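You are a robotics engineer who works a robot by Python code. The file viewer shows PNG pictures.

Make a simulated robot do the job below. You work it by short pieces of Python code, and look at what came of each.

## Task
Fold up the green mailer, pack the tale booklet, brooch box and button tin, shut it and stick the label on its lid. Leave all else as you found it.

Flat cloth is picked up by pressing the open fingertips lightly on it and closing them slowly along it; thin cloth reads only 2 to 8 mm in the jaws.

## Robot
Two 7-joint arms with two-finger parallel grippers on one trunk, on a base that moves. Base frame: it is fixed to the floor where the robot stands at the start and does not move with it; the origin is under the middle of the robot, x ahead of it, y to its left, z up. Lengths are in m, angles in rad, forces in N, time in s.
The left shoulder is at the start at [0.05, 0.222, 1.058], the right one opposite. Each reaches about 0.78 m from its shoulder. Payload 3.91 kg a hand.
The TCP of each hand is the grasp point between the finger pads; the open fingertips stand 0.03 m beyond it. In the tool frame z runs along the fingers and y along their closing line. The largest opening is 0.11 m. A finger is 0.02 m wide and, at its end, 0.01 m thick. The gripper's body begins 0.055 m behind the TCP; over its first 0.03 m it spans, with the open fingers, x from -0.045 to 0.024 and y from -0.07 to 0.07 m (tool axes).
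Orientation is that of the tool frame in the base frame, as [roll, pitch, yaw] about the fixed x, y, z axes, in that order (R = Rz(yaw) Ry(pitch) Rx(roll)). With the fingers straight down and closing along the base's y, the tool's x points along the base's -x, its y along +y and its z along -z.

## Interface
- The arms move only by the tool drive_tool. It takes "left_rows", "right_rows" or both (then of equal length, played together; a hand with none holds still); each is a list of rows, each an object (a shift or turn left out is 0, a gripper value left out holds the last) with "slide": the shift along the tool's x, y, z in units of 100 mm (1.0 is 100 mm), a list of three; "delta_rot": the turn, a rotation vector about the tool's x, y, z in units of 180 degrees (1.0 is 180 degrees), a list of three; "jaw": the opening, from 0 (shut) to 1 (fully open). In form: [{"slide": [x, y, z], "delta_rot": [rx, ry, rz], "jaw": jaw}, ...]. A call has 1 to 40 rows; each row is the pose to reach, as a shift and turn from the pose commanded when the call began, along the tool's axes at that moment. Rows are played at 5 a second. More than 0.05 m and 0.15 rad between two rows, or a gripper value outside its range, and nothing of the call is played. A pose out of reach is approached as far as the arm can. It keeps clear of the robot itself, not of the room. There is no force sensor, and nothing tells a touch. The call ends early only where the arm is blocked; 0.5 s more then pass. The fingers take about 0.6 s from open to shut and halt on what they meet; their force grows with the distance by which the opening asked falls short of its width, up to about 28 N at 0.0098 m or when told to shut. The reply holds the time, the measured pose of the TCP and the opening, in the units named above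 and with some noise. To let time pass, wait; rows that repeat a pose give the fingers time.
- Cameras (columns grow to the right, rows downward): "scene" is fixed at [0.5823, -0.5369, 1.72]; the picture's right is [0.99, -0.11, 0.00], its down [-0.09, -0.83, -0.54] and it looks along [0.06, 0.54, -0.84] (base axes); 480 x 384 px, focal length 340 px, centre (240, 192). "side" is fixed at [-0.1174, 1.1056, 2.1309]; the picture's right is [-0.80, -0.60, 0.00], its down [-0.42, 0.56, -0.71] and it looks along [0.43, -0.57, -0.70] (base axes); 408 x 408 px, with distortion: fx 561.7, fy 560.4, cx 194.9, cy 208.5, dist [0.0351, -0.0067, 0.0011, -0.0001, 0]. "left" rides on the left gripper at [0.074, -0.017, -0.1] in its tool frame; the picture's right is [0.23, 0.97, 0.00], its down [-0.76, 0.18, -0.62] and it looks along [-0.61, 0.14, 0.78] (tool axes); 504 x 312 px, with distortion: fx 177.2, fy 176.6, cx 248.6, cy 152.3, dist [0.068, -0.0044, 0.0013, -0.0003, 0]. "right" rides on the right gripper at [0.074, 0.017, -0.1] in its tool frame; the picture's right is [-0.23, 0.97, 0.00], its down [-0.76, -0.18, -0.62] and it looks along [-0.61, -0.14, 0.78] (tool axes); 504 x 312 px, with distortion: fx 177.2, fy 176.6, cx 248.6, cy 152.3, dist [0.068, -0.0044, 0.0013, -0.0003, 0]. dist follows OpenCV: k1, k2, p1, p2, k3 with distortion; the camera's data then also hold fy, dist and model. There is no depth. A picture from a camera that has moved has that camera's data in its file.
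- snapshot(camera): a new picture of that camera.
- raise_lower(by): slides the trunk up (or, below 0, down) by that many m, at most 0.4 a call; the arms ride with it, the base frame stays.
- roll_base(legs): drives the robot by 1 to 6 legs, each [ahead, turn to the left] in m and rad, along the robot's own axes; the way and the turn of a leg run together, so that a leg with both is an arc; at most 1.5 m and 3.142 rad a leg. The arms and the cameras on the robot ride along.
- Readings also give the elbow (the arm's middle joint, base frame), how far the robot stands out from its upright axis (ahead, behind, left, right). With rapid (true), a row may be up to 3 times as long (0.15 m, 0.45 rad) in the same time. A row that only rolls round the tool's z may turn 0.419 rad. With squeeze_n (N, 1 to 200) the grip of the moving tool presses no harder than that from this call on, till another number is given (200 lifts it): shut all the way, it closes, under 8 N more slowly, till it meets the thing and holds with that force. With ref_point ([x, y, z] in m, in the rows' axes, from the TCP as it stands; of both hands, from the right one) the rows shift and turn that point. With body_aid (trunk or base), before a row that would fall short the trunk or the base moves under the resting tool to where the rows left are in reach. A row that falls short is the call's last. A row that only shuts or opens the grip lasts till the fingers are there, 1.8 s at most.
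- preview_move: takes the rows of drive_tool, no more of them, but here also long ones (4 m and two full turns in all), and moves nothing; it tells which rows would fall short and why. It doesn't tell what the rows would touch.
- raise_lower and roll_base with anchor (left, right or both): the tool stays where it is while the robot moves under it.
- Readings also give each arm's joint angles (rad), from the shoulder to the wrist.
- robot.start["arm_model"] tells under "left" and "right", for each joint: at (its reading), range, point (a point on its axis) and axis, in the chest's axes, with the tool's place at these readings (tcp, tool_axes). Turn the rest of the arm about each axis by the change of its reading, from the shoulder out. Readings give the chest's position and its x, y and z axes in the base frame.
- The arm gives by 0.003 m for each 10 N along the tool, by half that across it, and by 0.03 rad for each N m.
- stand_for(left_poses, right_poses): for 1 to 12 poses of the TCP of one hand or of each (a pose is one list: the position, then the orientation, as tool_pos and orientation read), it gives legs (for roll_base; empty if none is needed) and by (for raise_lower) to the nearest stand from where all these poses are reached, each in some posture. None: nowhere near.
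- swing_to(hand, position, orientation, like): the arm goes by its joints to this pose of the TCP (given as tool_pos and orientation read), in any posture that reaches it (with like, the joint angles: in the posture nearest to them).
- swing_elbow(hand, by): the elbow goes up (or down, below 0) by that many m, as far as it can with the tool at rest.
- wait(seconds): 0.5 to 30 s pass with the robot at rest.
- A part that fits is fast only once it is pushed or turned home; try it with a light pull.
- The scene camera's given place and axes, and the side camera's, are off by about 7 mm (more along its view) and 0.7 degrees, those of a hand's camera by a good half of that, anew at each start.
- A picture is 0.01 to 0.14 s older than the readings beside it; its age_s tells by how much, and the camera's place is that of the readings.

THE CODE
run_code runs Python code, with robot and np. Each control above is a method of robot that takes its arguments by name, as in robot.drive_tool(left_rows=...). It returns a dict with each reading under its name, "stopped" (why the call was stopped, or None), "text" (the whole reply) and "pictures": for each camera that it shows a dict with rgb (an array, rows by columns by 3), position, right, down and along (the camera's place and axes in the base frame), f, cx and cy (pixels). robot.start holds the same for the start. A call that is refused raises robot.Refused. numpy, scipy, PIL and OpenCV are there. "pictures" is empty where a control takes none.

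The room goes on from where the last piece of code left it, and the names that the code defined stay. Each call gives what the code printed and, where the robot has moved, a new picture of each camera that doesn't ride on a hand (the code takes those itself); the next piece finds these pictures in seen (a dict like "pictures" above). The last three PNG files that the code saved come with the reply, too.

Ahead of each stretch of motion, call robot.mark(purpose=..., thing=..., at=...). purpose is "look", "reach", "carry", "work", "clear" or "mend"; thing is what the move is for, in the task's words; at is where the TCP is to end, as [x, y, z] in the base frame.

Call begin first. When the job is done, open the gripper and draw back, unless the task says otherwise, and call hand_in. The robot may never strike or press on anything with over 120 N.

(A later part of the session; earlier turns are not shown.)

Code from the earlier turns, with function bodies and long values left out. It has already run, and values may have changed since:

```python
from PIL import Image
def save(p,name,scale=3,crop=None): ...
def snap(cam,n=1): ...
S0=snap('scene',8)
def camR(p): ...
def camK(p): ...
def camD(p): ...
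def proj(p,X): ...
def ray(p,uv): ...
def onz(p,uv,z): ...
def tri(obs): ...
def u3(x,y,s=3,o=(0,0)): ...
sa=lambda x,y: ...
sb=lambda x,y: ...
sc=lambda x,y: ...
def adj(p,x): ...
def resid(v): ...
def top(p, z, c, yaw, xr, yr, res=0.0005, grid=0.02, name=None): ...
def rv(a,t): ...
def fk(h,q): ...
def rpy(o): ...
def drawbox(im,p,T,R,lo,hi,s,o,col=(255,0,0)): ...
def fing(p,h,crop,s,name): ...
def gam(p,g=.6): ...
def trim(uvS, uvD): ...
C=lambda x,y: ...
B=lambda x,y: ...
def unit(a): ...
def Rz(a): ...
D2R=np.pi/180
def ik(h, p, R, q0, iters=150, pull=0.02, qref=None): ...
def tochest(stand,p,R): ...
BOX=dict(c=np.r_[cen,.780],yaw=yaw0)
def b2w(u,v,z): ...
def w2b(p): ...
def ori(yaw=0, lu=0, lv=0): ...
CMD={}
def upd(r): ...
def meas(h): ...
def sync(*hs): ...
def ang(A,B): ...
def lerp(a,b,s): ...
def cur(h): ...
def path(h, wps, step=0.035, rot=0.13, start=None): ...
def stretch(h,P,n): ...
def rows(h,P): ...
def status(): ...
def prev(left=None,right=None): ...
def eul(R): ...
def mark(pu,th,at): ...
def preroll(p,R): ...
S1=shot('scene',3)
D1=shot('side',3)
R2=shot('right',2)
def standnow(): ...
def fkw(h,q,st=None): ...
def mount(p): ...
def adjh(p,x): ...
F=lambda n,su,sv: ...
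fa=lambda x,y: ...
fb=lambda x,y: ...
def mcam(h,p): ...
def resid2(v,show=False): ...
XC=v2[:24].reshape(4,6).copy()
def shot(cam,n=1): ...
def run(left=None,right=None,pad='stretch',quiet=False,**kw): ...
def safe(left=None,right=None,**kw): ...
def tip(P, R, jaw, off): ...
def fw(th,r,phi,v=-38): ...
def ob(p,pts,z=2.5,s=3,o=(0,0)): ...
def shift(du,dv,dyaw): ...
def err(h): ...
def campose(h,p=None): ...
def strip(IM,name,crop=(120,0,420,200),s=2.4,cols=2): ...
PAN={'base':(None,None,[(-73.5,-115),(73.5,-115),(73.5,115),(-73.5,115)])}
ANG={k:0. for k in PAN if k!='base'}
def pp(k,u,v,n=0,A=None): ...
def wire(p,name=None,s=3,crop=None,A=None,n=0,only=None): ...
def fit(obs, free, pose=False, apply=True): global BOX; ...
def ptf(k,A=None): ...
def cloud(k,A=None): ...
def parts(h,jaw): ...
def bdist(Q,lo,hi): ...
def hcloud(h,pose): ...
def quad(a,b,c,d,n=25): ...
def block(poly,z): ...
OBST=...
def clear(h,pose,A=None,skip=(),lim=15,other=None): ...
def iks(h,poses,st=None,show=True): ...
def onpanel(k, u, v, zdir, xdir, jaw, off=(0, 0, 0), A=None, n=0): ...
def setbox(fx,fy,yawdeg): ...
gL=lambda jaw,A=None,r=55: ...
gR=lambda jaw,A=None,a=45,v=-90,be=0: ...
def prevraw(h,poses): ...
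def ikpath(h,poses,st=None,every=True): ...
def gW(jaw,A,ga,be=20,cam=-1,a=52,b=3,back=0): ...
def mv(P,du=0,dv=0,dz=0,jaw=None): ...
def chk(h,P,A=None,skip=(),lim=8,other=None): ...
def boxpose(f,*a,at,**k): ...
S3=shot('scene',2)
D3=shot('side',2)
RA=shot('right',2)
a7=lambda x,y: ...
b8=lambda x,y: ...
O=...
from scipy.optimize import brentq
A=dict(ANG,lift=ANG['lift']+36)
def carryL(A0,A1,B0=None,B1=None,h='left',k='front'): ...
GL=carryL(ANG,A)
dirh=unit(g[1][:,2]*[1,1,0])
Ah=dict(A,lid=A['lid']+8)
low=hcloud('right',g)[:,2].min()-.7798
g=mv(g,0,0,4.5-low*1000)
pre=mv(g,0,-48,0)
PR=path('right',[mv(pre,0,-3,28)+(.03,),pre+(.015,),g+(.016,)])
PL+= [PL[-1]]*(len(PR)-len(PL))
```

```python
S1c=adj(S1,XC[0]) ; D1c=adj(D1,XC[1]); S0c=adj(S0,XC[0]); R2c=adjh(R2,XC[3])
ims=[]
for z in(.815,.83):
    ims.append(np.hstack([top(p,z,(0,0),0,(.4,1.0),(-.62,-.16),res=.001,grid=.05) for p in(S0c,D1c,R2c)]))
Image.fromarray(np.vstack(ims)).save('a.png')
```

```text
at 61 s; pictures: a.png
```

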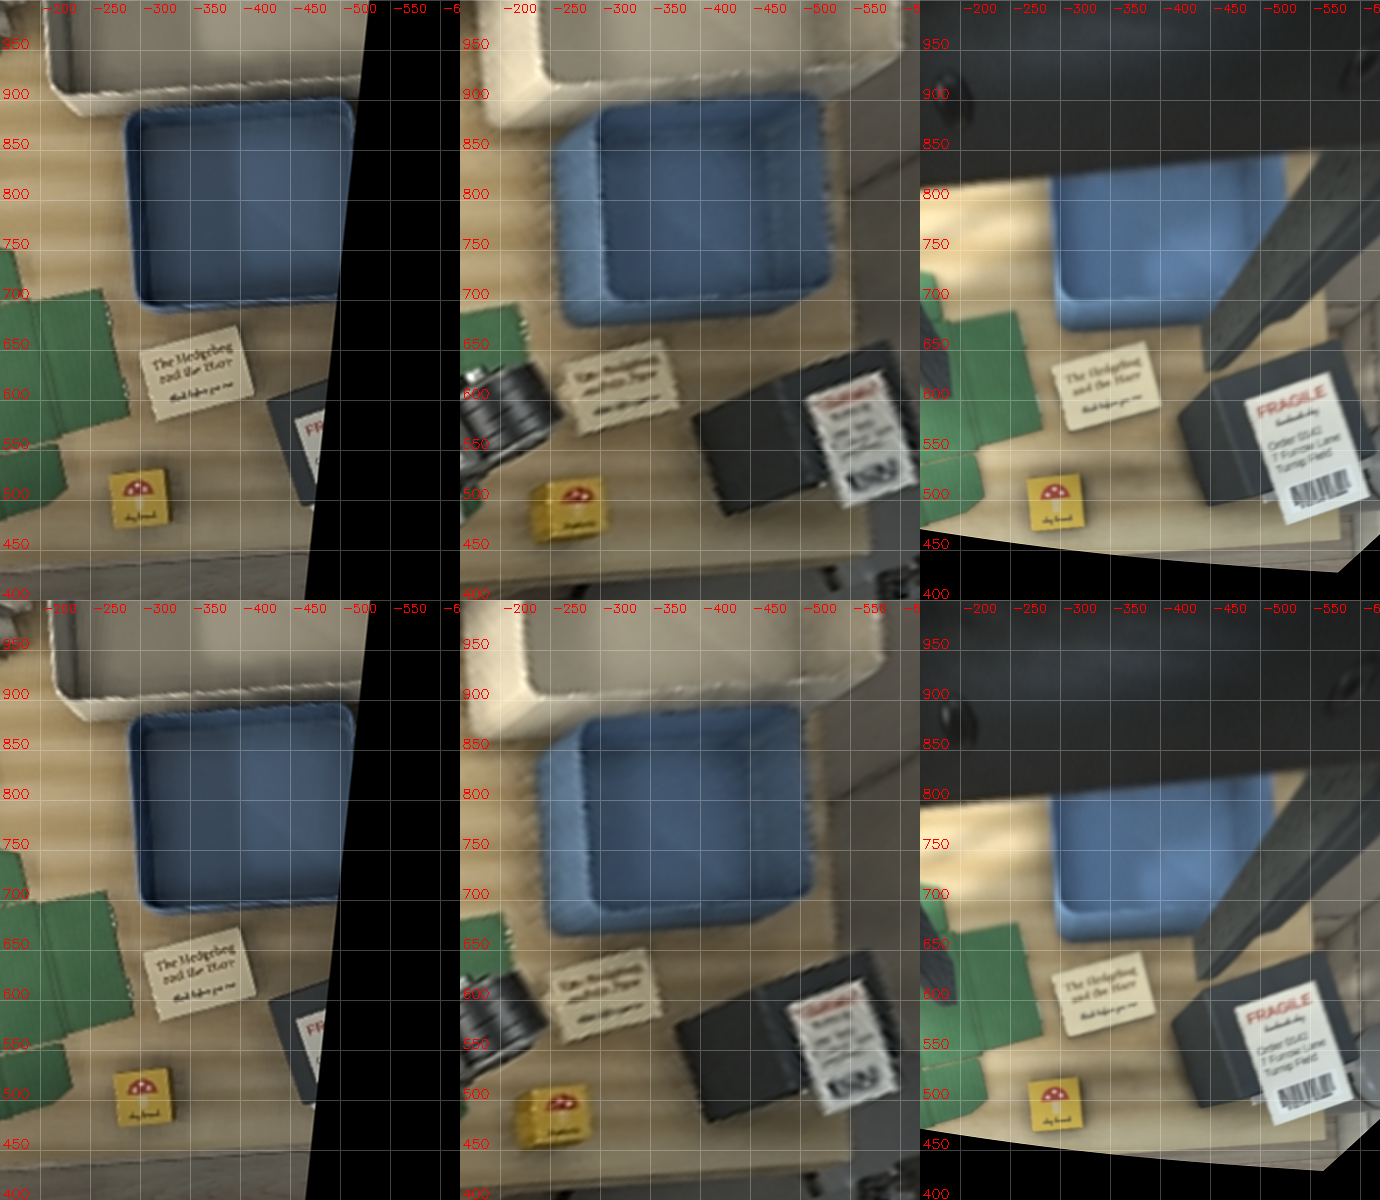

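```python
OBST['blue']=block([(.688,-.298),(.885,-.286),(.897,-.515),(.70,-.525)],.828); OBST['white']=block([(.898,-.212),(1.17,-.19),(1.19,-.56),(.92,-.58)],.837)
B0=dict(c=BOX['c'].copy(),yaw=BOX['yaw']); BOX['c']=BOX['c']+[0,.02,0]
GL=carryL(ANG,A,B0,BOX)
g=gW(.55,Ah,42,b=10); low=hcloud('right',g)[:,2].min()-.7798; g=mv(g,0,0,4.5-low*1000); pre=mv(g,0,-48,0)
PR=path('right',[mv(pre,0,-3,28)+(.03,),pre+(.015,),g+(.016,)])
PL=path('left',[GL],step=.011); PL+= [PL[-1]]*(len(PR)-len(PL))
chk('right',PR,A)
mark('reach','green mailer lid wing',g[0])
safe(PL,PR); ANG.update(A)
RA=shot('right',2); wire(RA,'a.png',3); wire(shot('side',2),'b.png',8,(120,120,290,260));
```

```text
right 4 ['body/blue 5', 'table 4']
right 5 ['table 4']
right 6 ['f-/wR 0', 'g-/wR 6', 'table 4']
right 7 ['f-/wR -3', 'g-/wR -4', 'table 4']
left box [-95.2  35.  143.6] err [ 0.  -0.3 -0.4] rot [0.3 0.  0.9] w 0.0023 q [ 1.39  0.47 -1.6   2.41  1.02 -1.65  0.07]
right box [ 203.1 -135.7   55. ] err [-0.6 -1.8 -0.4] rot [-0.3  0.4 -0. ] w 0.0603 q [ 1.04  0.46 -0.93  0.59  1.9  -1.61  0.12]
t 63.6 base [0.1924, 0.0076, 0.097] chest [0.1919, 0.0097, 1.1401]
at 64 s; pictures: scene, side, a.png, b.png
```

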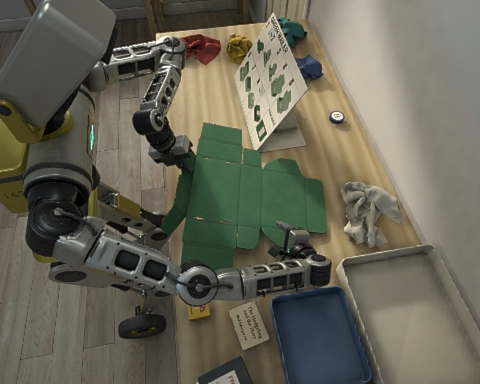

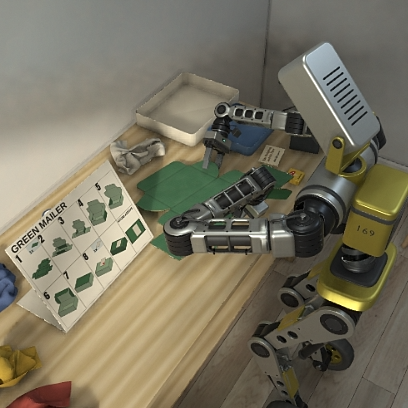

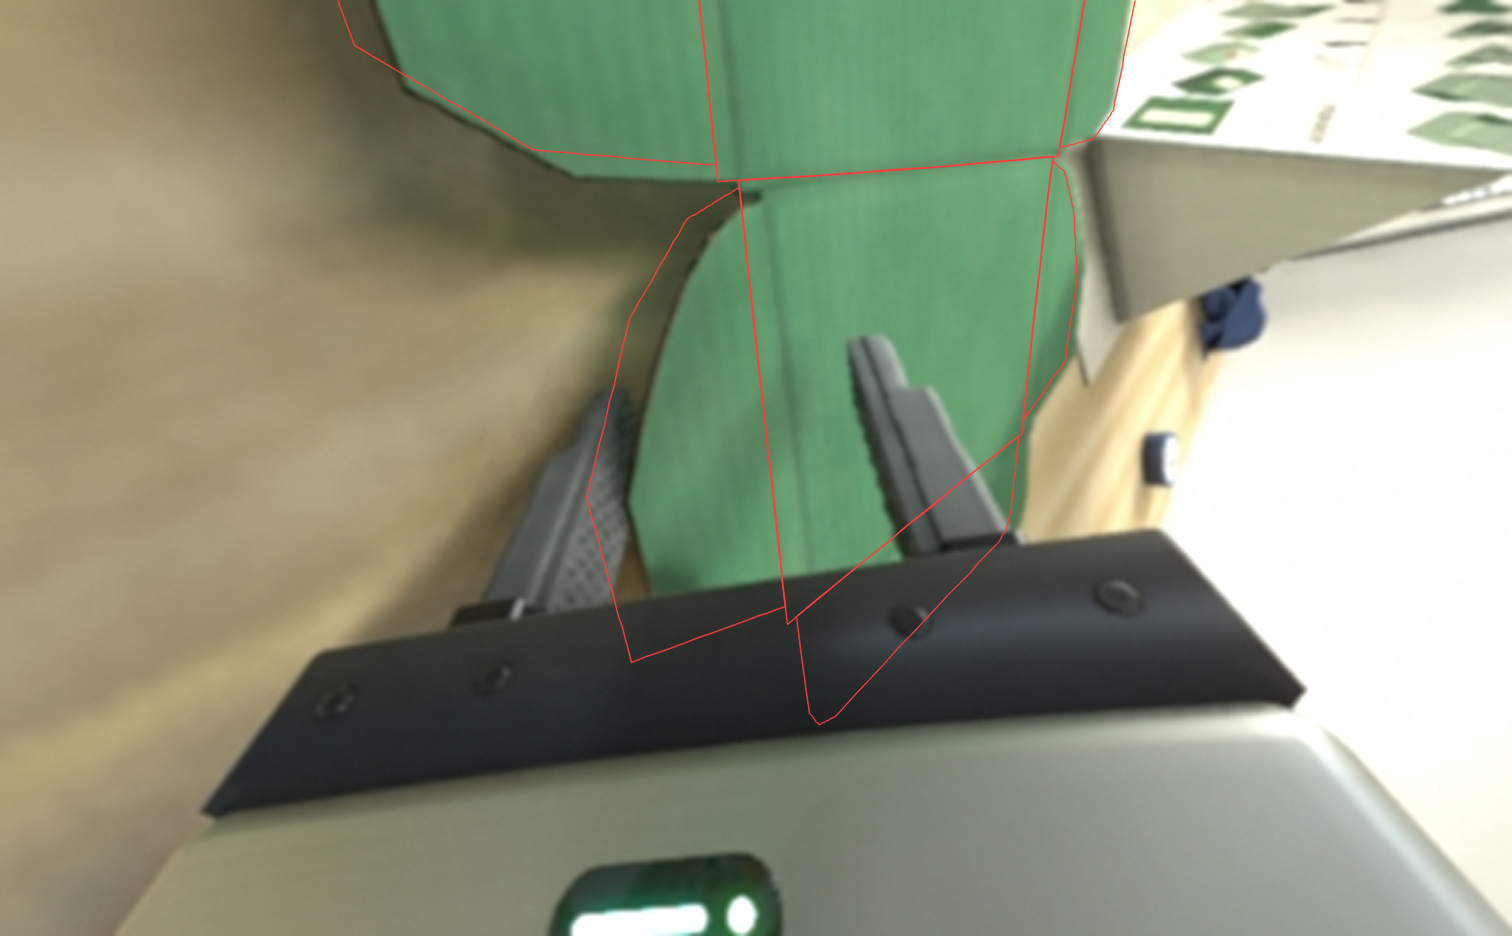

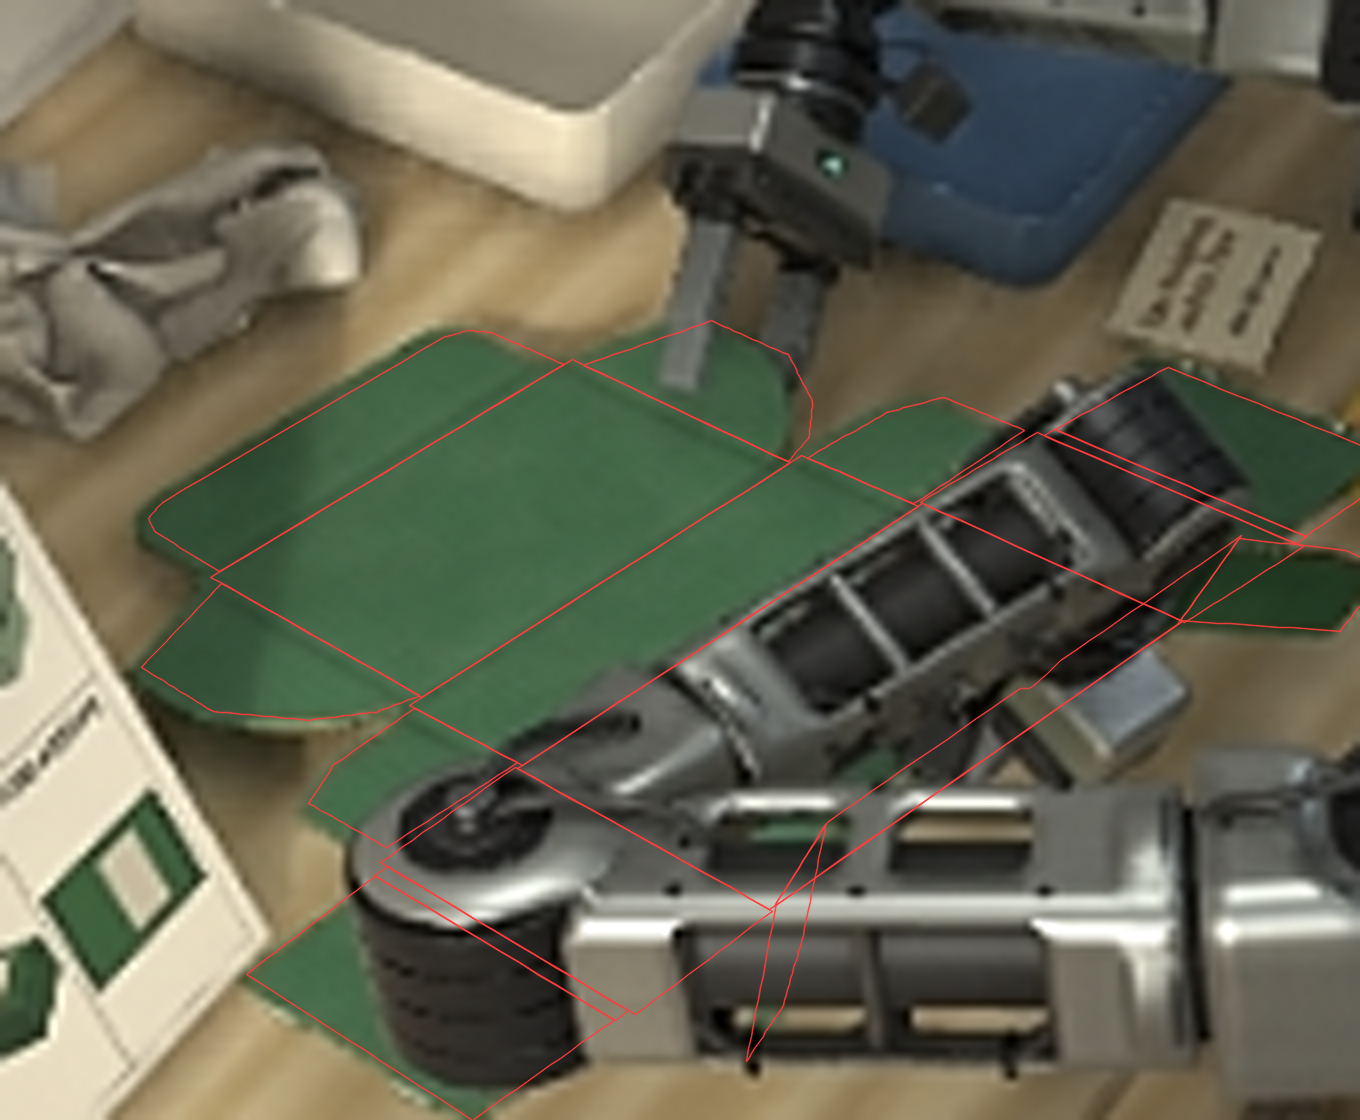

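```python
g0=cur('right')
run(None,[mv(g0,0,1,2,.3),mv(g0,0,2,4,0),mv(g0,0,2,4,0)])
RA=shot('right',2); SA=shot('scene',2); DA=shot('side',2); save(RA,'a.png',3); save(SA,'b.png',7,(150,110,350,300)); save(DA,'c.png',8,(120,120,290,260))
```

```text
left box [-93.2  33.9 143.1] err [ 2.1 -1.5 -0.9] rot [0. 0. 1.] w 0.0026 q [ 1.39  0.47 -1.6   2.4   1.02 -1.65  0.07]
right box [ 203.5 -133.3   58.8] err [-0.2 -1.5 -0.6] rot [-0.1  0.8 -0.8] w 0.0027 q [ 1.04  0.47 -0.92  0.62  1.9  -1.6   0.15]
t 64.3 base [0.1924, 0.0076, 0.097] chest [0.1919, 0.0096, 1.14]
at 64 s; pictures: scene, side, a.png, b.png, c.png
```

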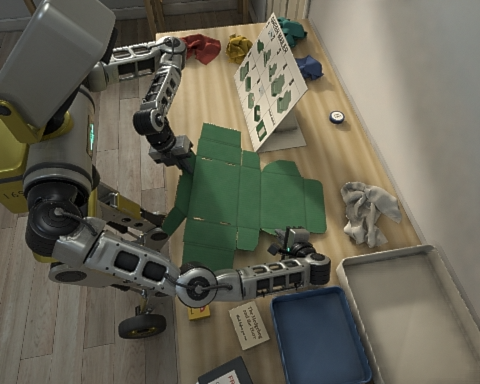

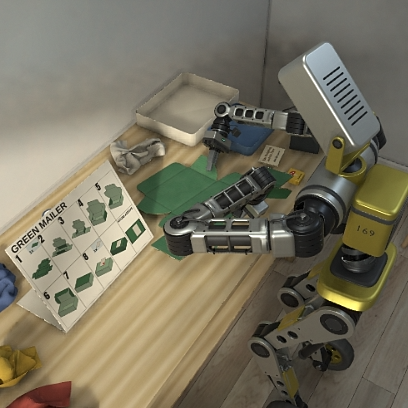

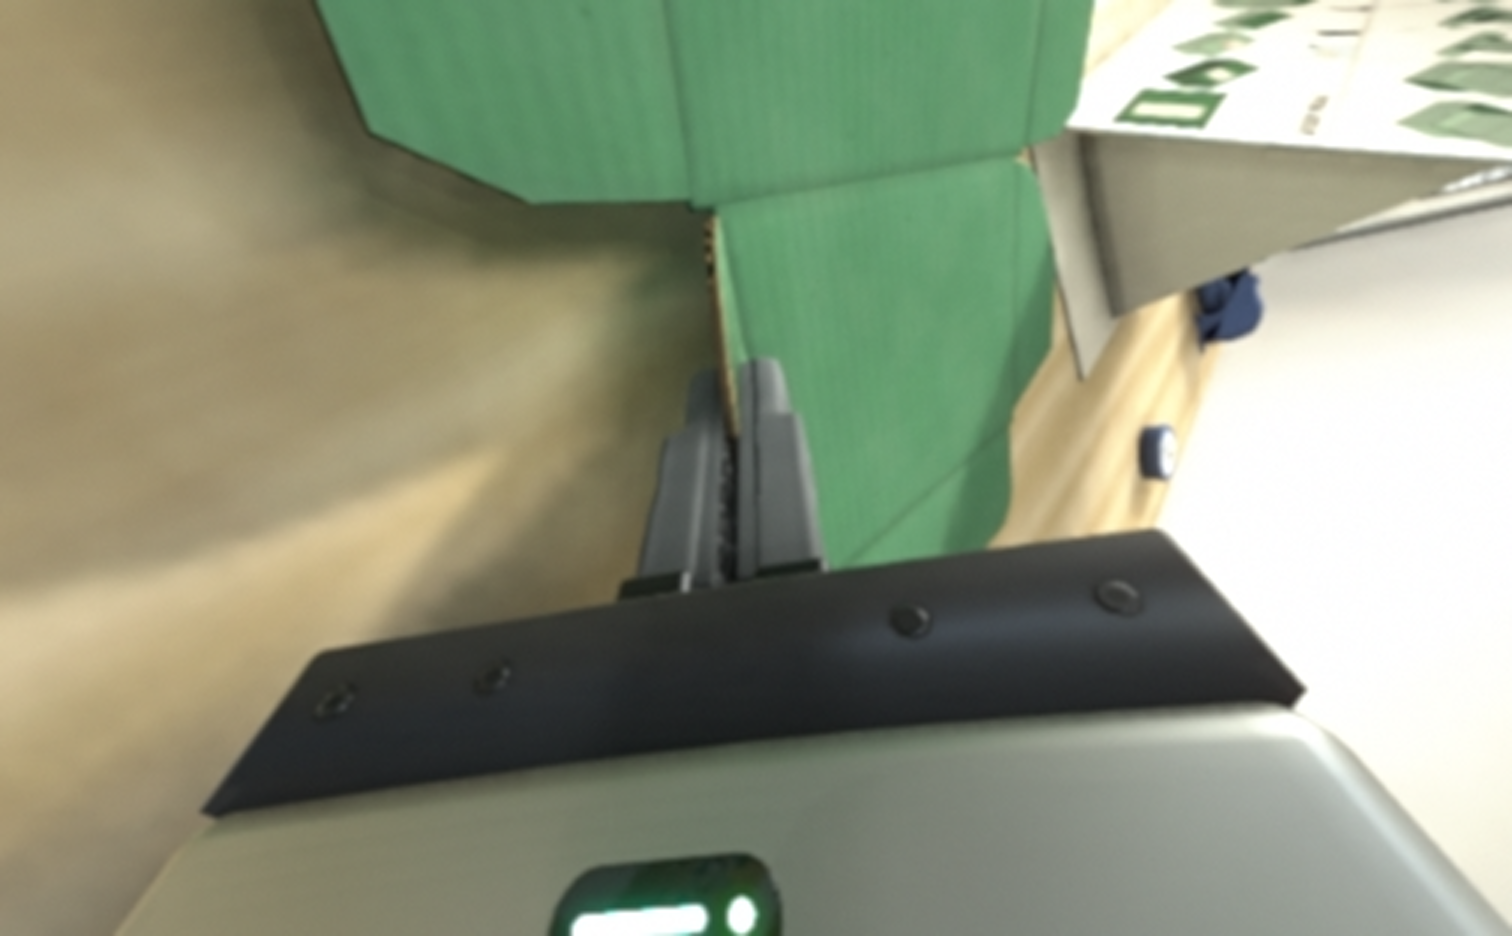

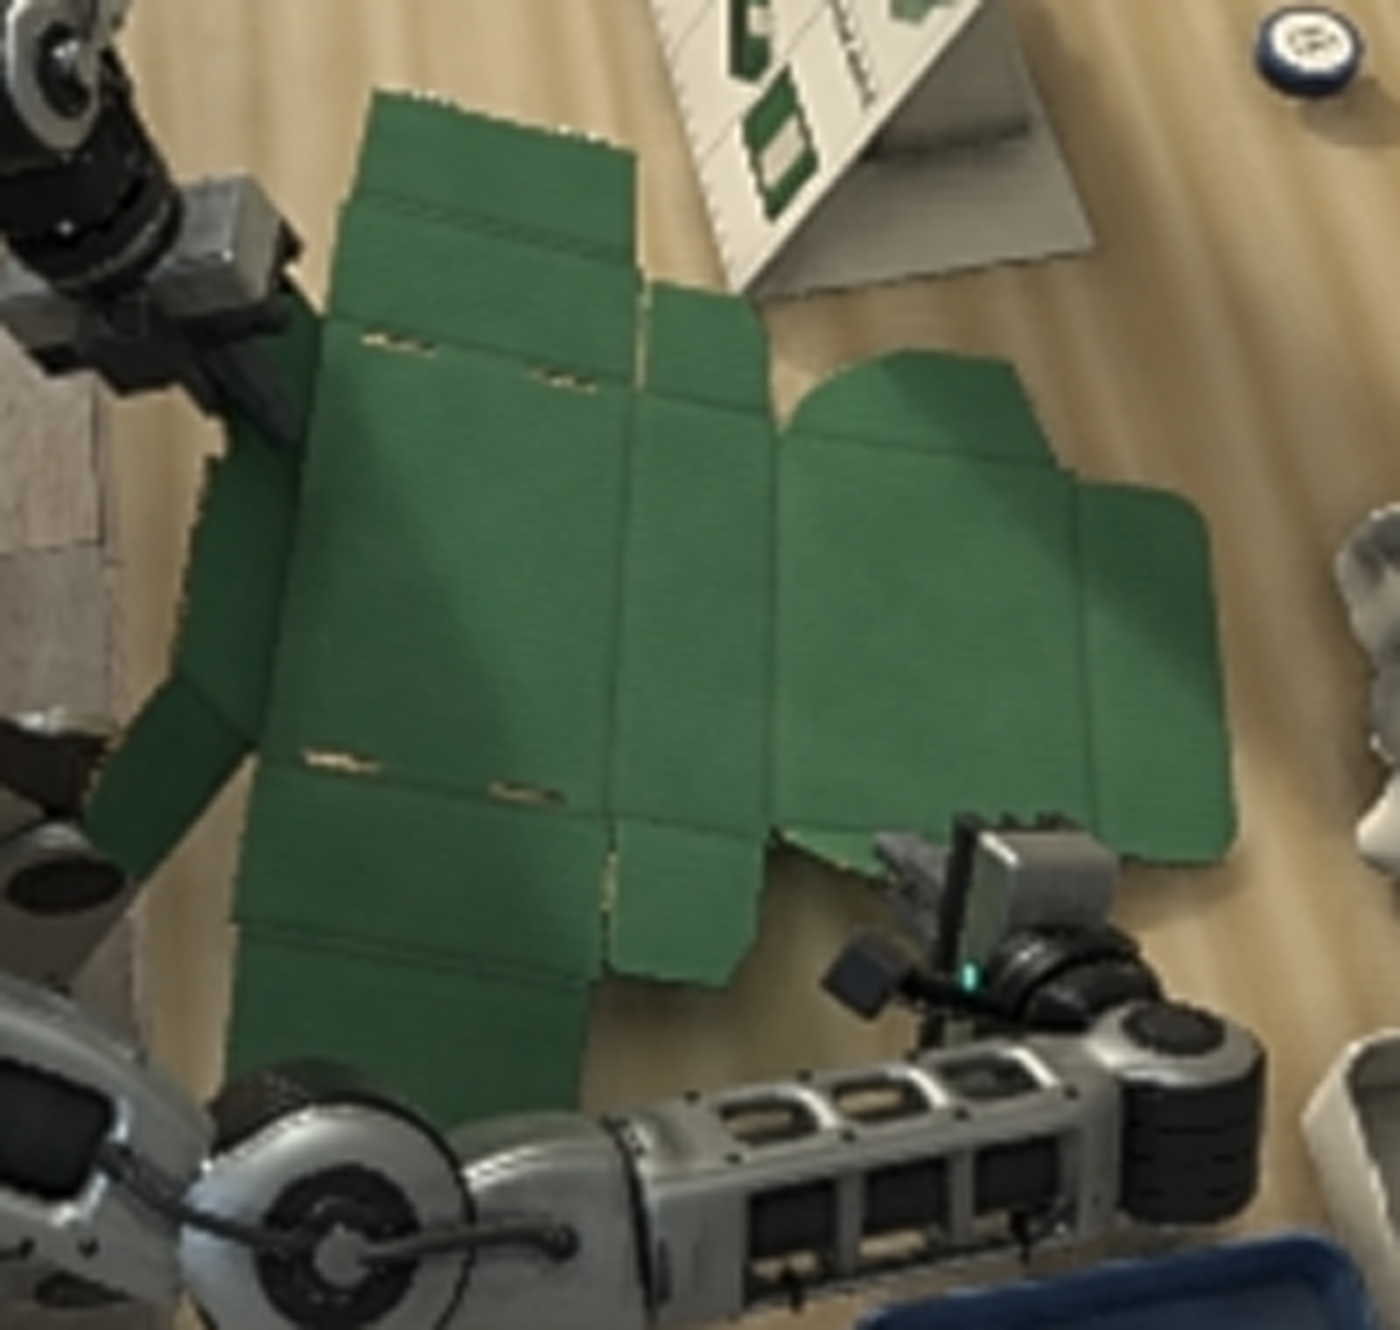

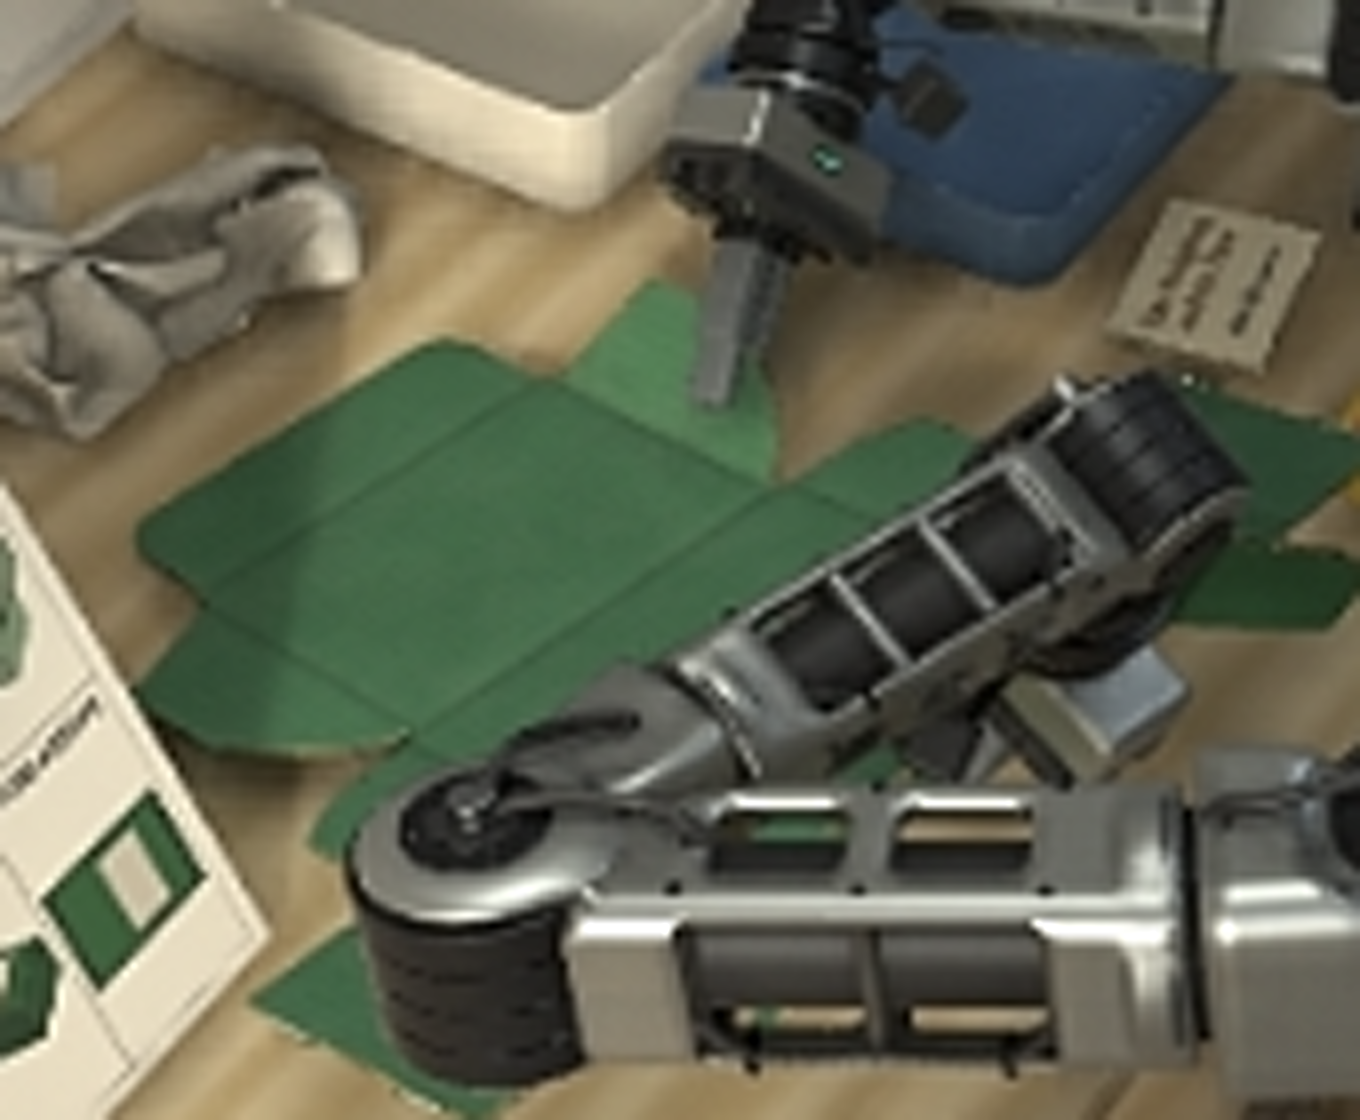

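```python
a7=lambda x,y:u3(x,y,7,(150,110)); b8=lambda x,y:u3(x,y,8,(120,120))
ANG['wR']=42
O=[(SA,a7(400,345),'base',(-39,108.8)),(SA,a7(563,380),'base',(39,108.8)),(SA,a7(342,762),'base',(-39,-108.8)),(SA,a7(527,795),'base',(39,-108.8)),
(SA,a7(779,432),'lid',(146.5,105.5)),(SA,a7(775,828),'lid',(146.5,-105.5)),(SA,a7(1012,363),'wL',(260,165.5)),(SA,a7(1075,482),'lid',(289,101)),(SA,a7(1222,700),'tuck',(354,-80),(354,80)),(SA,a7(1093,790),'lid',(289,-80),(289,80)),
(DA,b8(772,486),'lid',(146.5,-105.5)),(DA,b8(567,383),'lid',(281,-105.5)),(DA,b8(655,281),'wR',(260,-165.5)),(DA,b8(135,693),'wL',(260,165.5)),(DA,b8(300,420),'tuck',(354,-80),(354,80)),(DA,b8(412,735),'lid',(146.5,105.5)),
(RA,u3(718,211),'lid',(146.5,-105.5)),(RA,u3(368,129),'eBR',(126.6,-181)),(RA,u3(530,202),'eBR',(139,-158)),(RA,u3(1020,156),'lid',(146.5,105.5)),(RA,u3(900,520),'lid',(289,-80),(289,80)),(RA,u3(728,400),'wR',(172,-145),(209.4,-166)),(RA,u3(675,80),'back',(80,-112.5),(140,-112.5))]
fit(O,['pitch','back','lid','tuck','lift','roll','wR','eBR'],pose=True)
def grasp(h,k):
    R,t=ptf(k); Rw=Rz(BOX['yaw'])@R; tw=BOX['c']+Rz(BOX['yaw'])@t/1000; p,Rt=meas(h); return (p-tw)@Rw*1000,Rw.T@Rt
gp,gR_=grasp('right','wR'); print(gp,gp+gR_[:,2]*30,gR_)
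ANG['front']=ANG['pitch']+ (90-np.degrees(np.arcsin((meas('left')[1][:,2]@Rz(BOX['yaw']))[0])))
print(ANG['front'],grasp('left','front'),b2w(-73.5,0,0),BOX['yaw']/D2R)
wire(RA,'a.png',3);
```

```text
{'pitch': np.float64(-16.8), 'back': np.float64(5.2), 'lid': np.float64(1.6), 'tuck': np.float64(1.0), 'lift': np.float64(91.2), 'roll': np.float64(-0.6), 'wR': np.float64(40.6), 'eBR': np.float64(-0.5)} pose [0.77 3.24 1.61] res [-0.4 -0.1 -0.3  0.2  0.1 -0.2  0.  -0.   0.5 -0.6  0.1 -0.2 -0.5  0.1 -0.4 -0.5 -0.3 -0.   0.3 -0.7 -0.5 -0.7  0.2 -0.8 -0.3  0.4  0.2  0.5 -1.1
 -0.2  0.4  0.8  0.  -0.9 -0.5 -0.1  0.4  0.5 -0.  -0.1]
[ 201.889  -153.8959    2.1219] [ 194.2645 -124.8888    1.4449] [[-0.9663 -0.041  -0.2541]
 [-0.2548  0.0125  0.9669]
 [-0.0365  0.9991 -0.0226]]
52.21980554665076 (array([-127.8415,   32.725 ,    1.3701]), array([[-0.0032,  0.0001,  1.    ],
       [ 0.9998, -0.0211,  0.0032],
       [ 0.0211,  0.9998,  0.    ]])) [0.5026 0.0475 0.7798] -8.894277762781416
at 64 s; pictures: a.png
```

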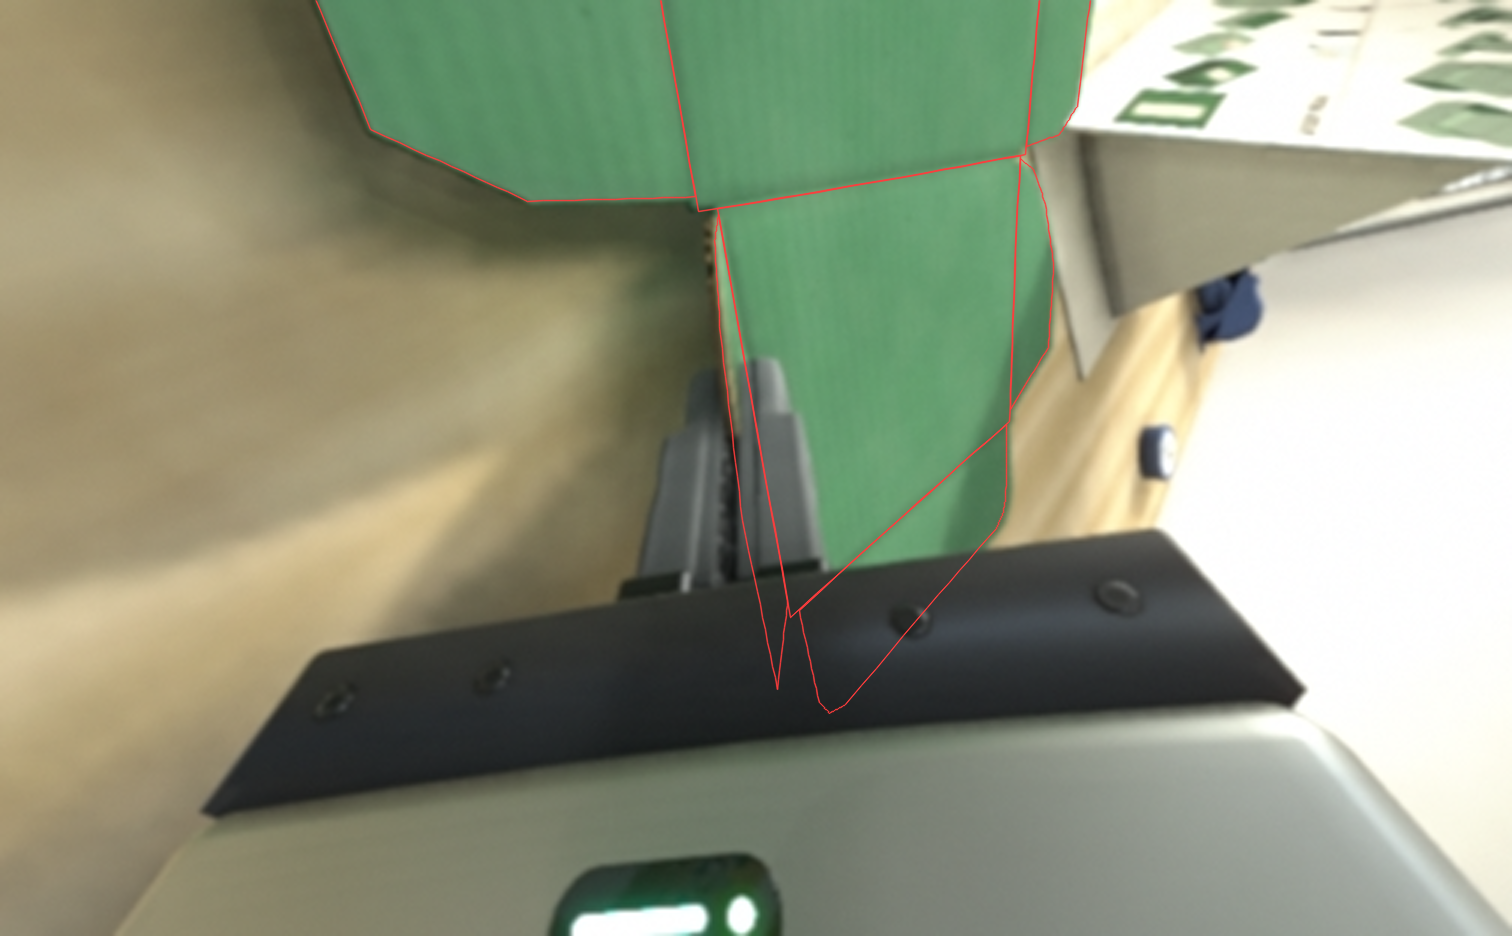

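```python
def frame(k,A,B):
    R,t=ptf(k,A); return B['c']+Rz(B['yaw'])@t/1000,Rz(B['yaw'])@R
def hold(h,k,cmd=True):
    t,R=frame(k,ANG,BOX); p,Rt=CMD[h] if cmd else meas(h); return (k,R.T@(p-t),R.T@Rt)
def held(G,A,B=None,jaw=0):
    t,R=frame(G[0],A,B or BOX); return (t+R@G[1],R@G[2],jaw)
def mix(A0,A1,s): return {k:A0[k]+(A1[k]-A0[k])*s for k in A0}
def ease(n): s=np.linspace(0,1,n+1)[1:]; return .5*s+.5*(s*s*(3-2*s))
def obsgap(A,B):
    o=dict(BOX); BOX.update(B); C=np.vstack([cloud(k,A)[::2] for k in PAN]); BOX.update(o)
    from scipy.spatial import cKDTree
    T=cKDTree(C); return {k:round(T.query(v_)[0].min()*1000) for k,v_ in OBST.items() if T.query(v_)[0].min()<.03}
GLh,GRh=hold('left','front'),hold('right','wR')
A0=dict(ANG); B0=dict(c=BOX['c'].copy(),yaw=BOX['yaw'])
setbox(.495,.035,4); B1=dict(c=BOX['c'].copy(),yaw=BOX['yaw']); BOX.update(B0)
A1=dict(A0,lift=0,pitch=0,roll=0,front=85,back=35,lid=22,wR=25,tuck=0,sideL=0,sideR=0)
PL=[];PR=[]
for s in ease(12):
    A=mix(A0,A1,s); B=mix(B0,B1,s**1.5); PL.append(held(GLh,A,B)); PR.append(held(GRh,A,B))
    BOX.update(B); print(round(s,2),obsgap(A,B),clear('right',PR[-1],A,('wR','lid'),10)); BOX.update(B0)
t=prev(PL,PR)
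```

```text
0.05 {'card': 29} []
0.12 {'card': 28} []
0.2 {'card': 27} []
0.3 {'card': 26} []
0.4 {'card': 25} []
0.5 {'card': 26} []
0.6 {'card': 29} []
0.7 {'card': 24} []
0.8 {'card': 19} []
0.88 {'card': 19} []
0.95 {'card': 29} []
1.0 {} []
every row is in reach
at 64 s; pictures: scene, side
```

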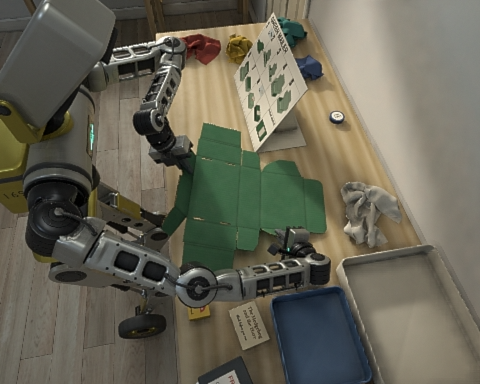

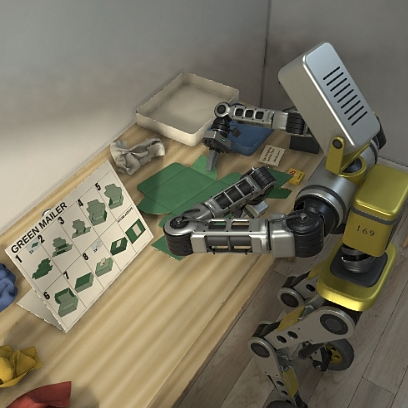

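```python
mark('carry','green mailer',PL[-1][0])
run(PL,PR); BOX.update(B1); ANG.update(A1); status()
SA=shot('scene',2); DA=shot('side',2); LA=shot('left',1); wire(SA,'a.png',7,(150,110,350,300)); wire(DA,'b.png',8,(120,130,290,290)); wire(LA,'c.png',2);
```

```text
left box [-93.7  18.3  56.9] err [-0.7 -0.1 -0.2] rot [-0.1  0.5  0.7] w 0.0027 q [ 1.21  0.4  -1.66  2.12  1.09 -1.57  0.11]
right box [ 168.6 -111.4  101. ] err [ 1.8 -2.5 -1.2] rot [ 0.6  0.1 -0.8] w 0.0023 q [ 0.64  0.76 -0.7   1.45  1.92 -0.98 -0.67]
t 67.2 base [0.1924, 0.0076, 0.097] chest [0.193, 0.0098, 1.1398]
left box [-80.7  34.3  56.9] err [-0.7  0.  -0.2] rot [0.  0.5 0.7] w 0.0027 q [ 1.21  0.4  -1.66  2.12  1.09 -1.57  0.11]
right box [ 146.  -150.7  101. ] err [ 1.2 -2.8 -1.2] rot [ 0.6 -0.  -0.8] w 0.0023 q [ 0.64  0.76 -0.7   1.45  1.92 -0.98 -0.67]
t 67.2 base [0.1924, 0.0076, 0.097] chest [0.193, 0.0098, 1.1398]
at 67 s; pictures: scene, side, a.png, b.png, c.png
```

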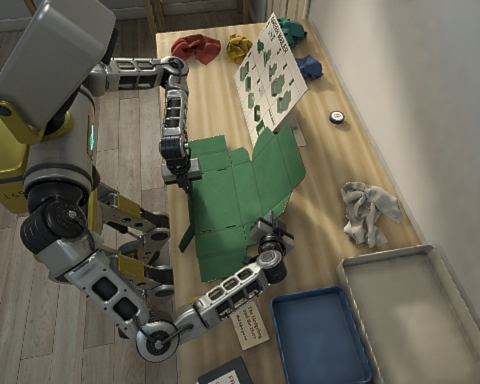

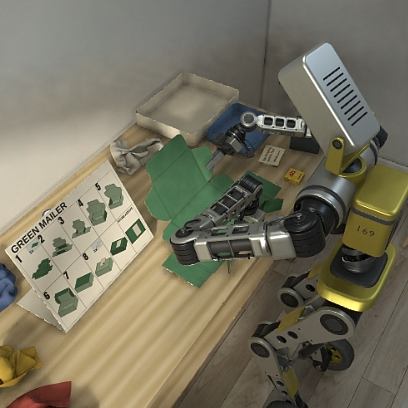

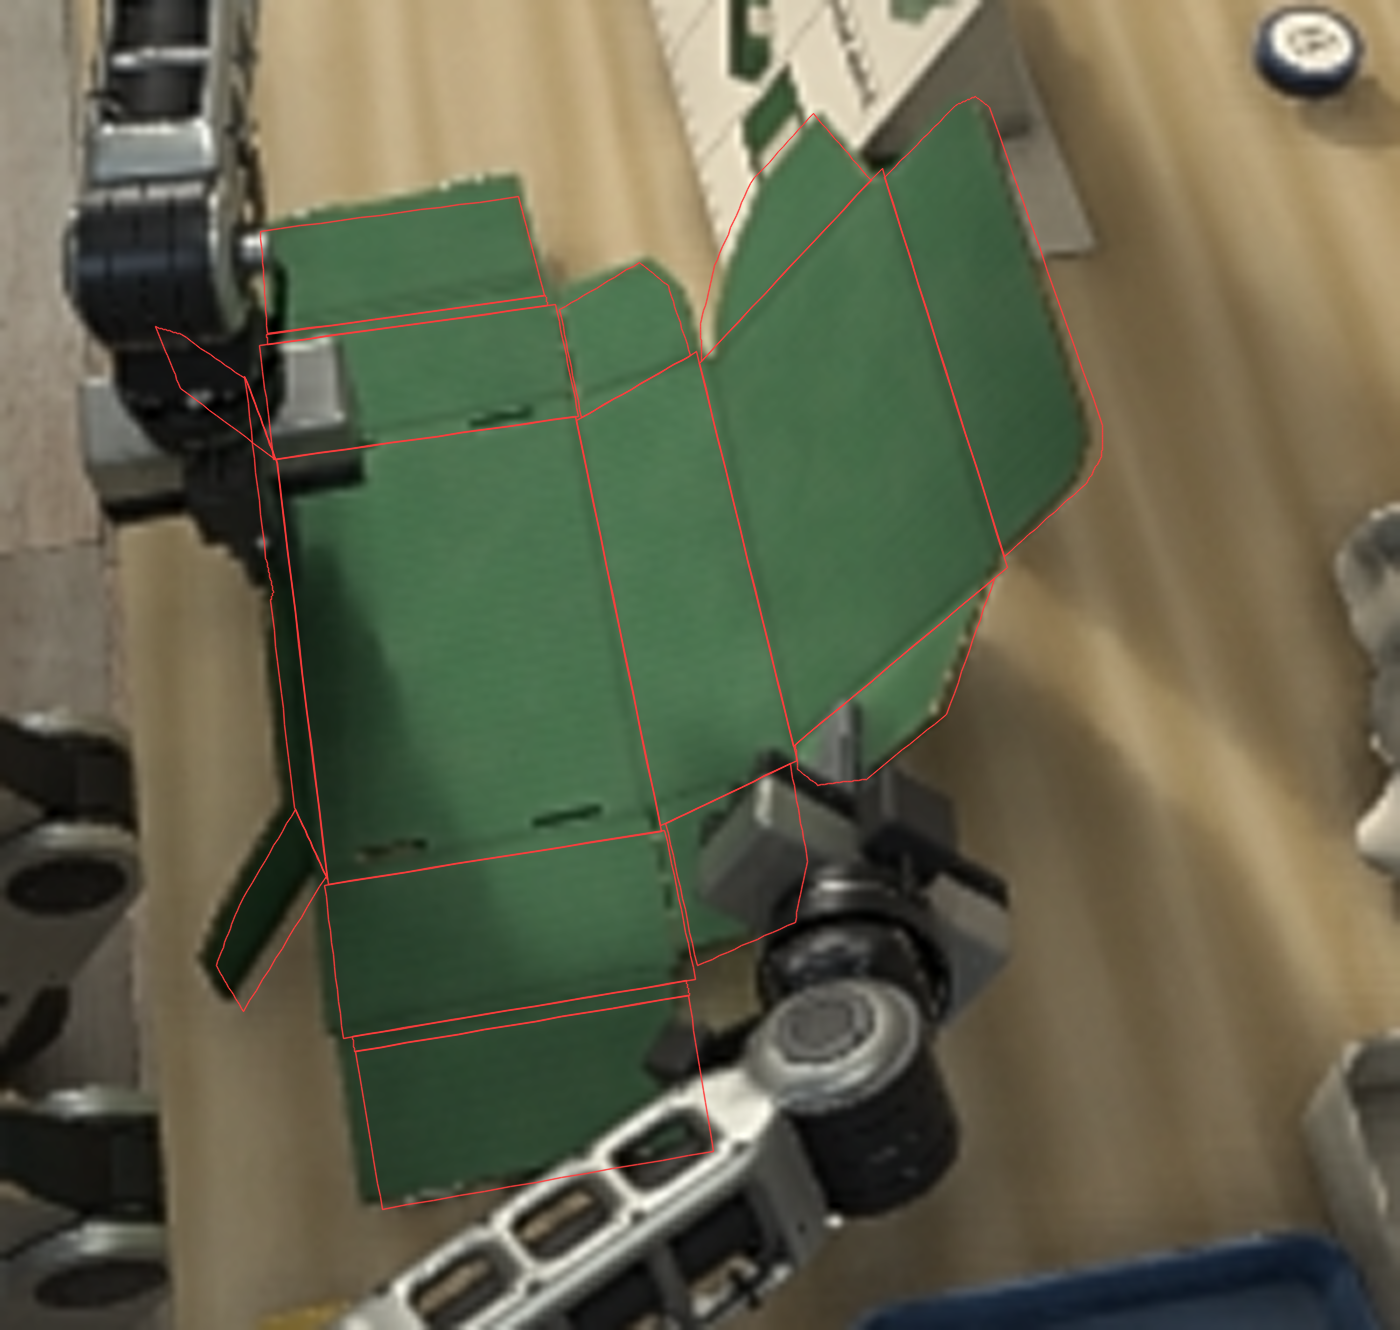

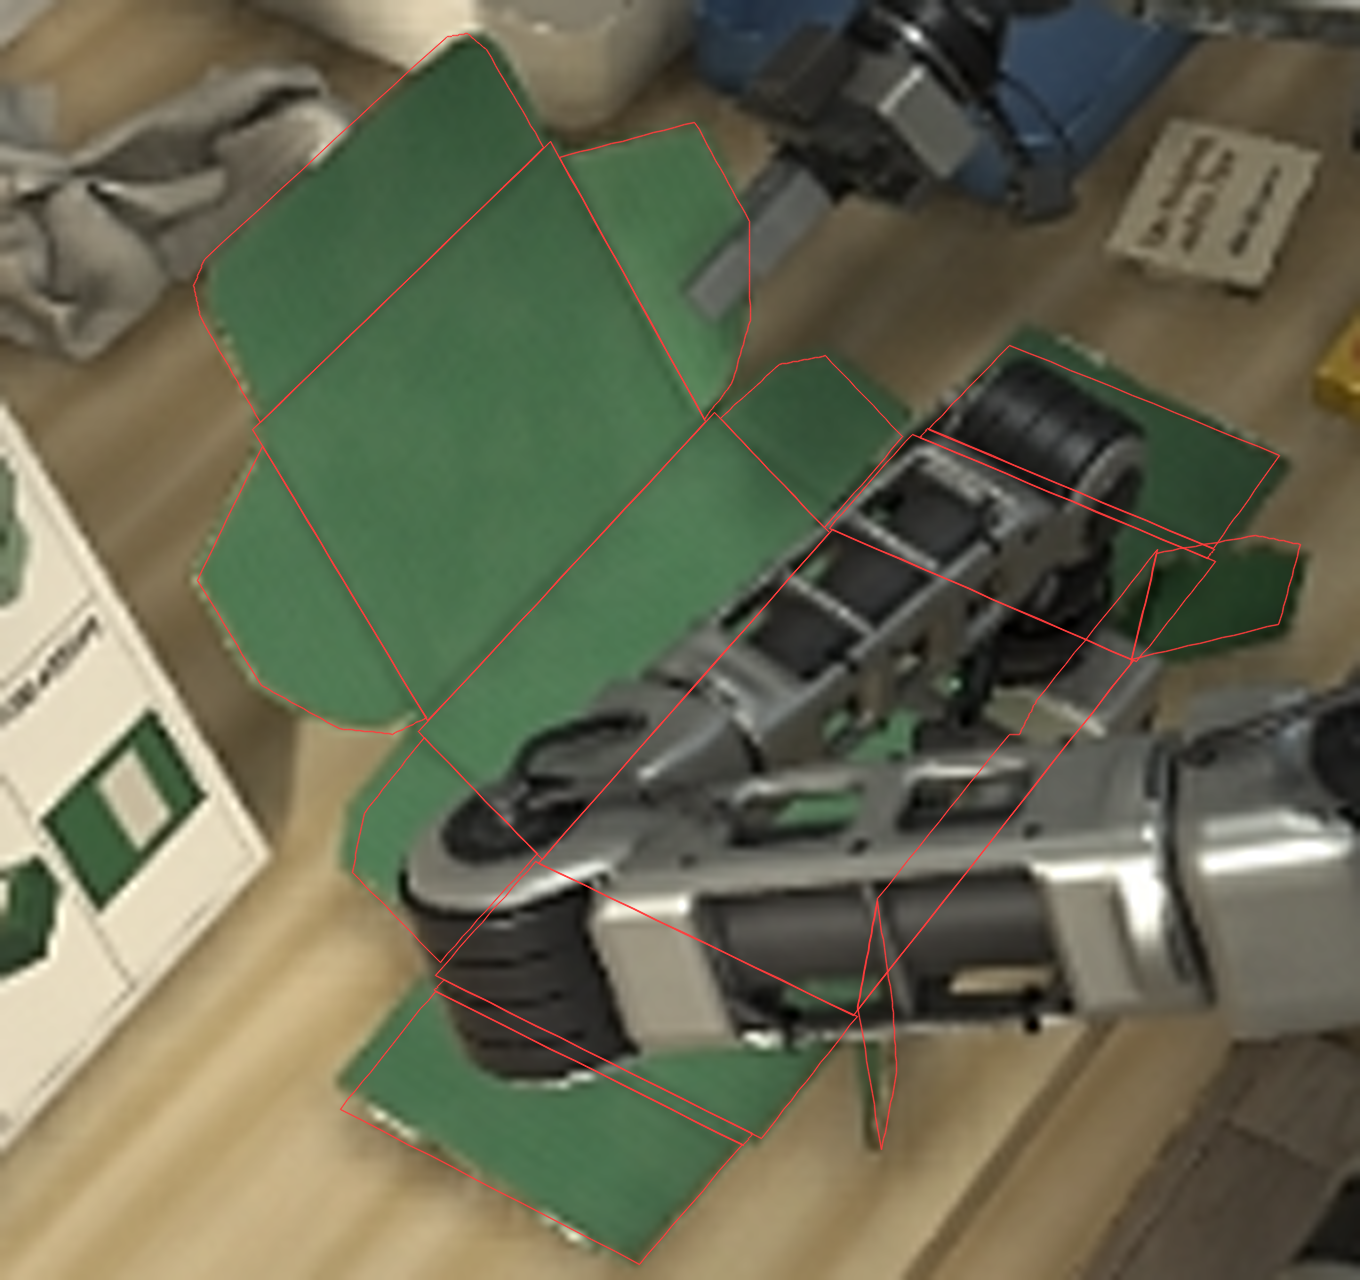

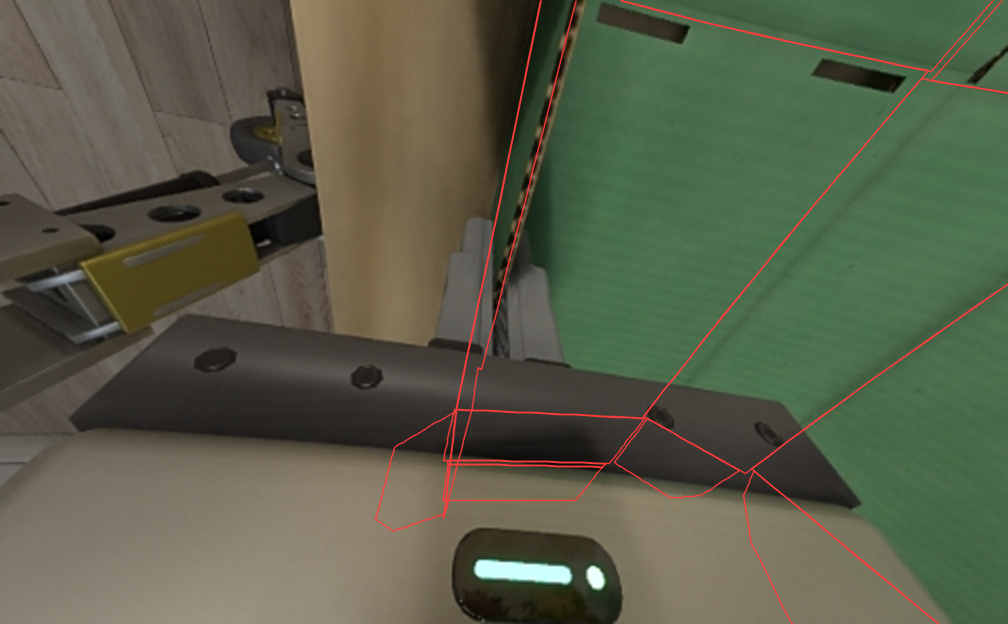

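```python
H=(b2w(-25,10,29.5),ori(0,9),1)
c=cur('left')
PL=[mv(c,0,0,0,.25)]+path('left',[mv(c,-3,0,62,.4)+(.025,),(b2w(-48,15,120),ori(-15,9),.9),mv(H,-6,0,50),mv(H,0,0,14)+(.02,),H+(.007,)],step=.035,rot=.145,start=mv(c,0,0,0,.25))
chk('left',PL,lim=6); print(len(PL))
mark('reach','green mailer base',H[0])
safe(PL)
LA=shot('left',2); SA=shot('scene',2); RA=shot('right',1); wire(LA,'a.png',3); wire(SA,'b.png',7,(150,110,350,300)); wire(RA,'c.png',2);
```

```text
left 17 ['f+/base 4', 'f-/base 4', 'table 5']
left 18 ['f+/base -2', 'f-/base -2', 'table -2']
19
left box [-24.3  10.6  35.6] err [0.7 0.6 6.1] rot [-0.  -0.3  0.4] w 0.1091 q [ 1.09  0.31 -1.55  1.89  0.94 -1.59  1.55]
right box [ 143.3 -148.1   99.9] err [-1.5 -0.2 -2.3] rot [ 0.4  0.8 -0.2] w 0.0023 q [ 0.64  0.76 -0.71  1.45  1.92 -1.   -0.67]
t 71.5 base [0.1923, 0.0077, 0.097] chest [0.191, 0.0091, 1.1391]
at 72 s; pictures: scene, side, a.png, b.png, c.png
```

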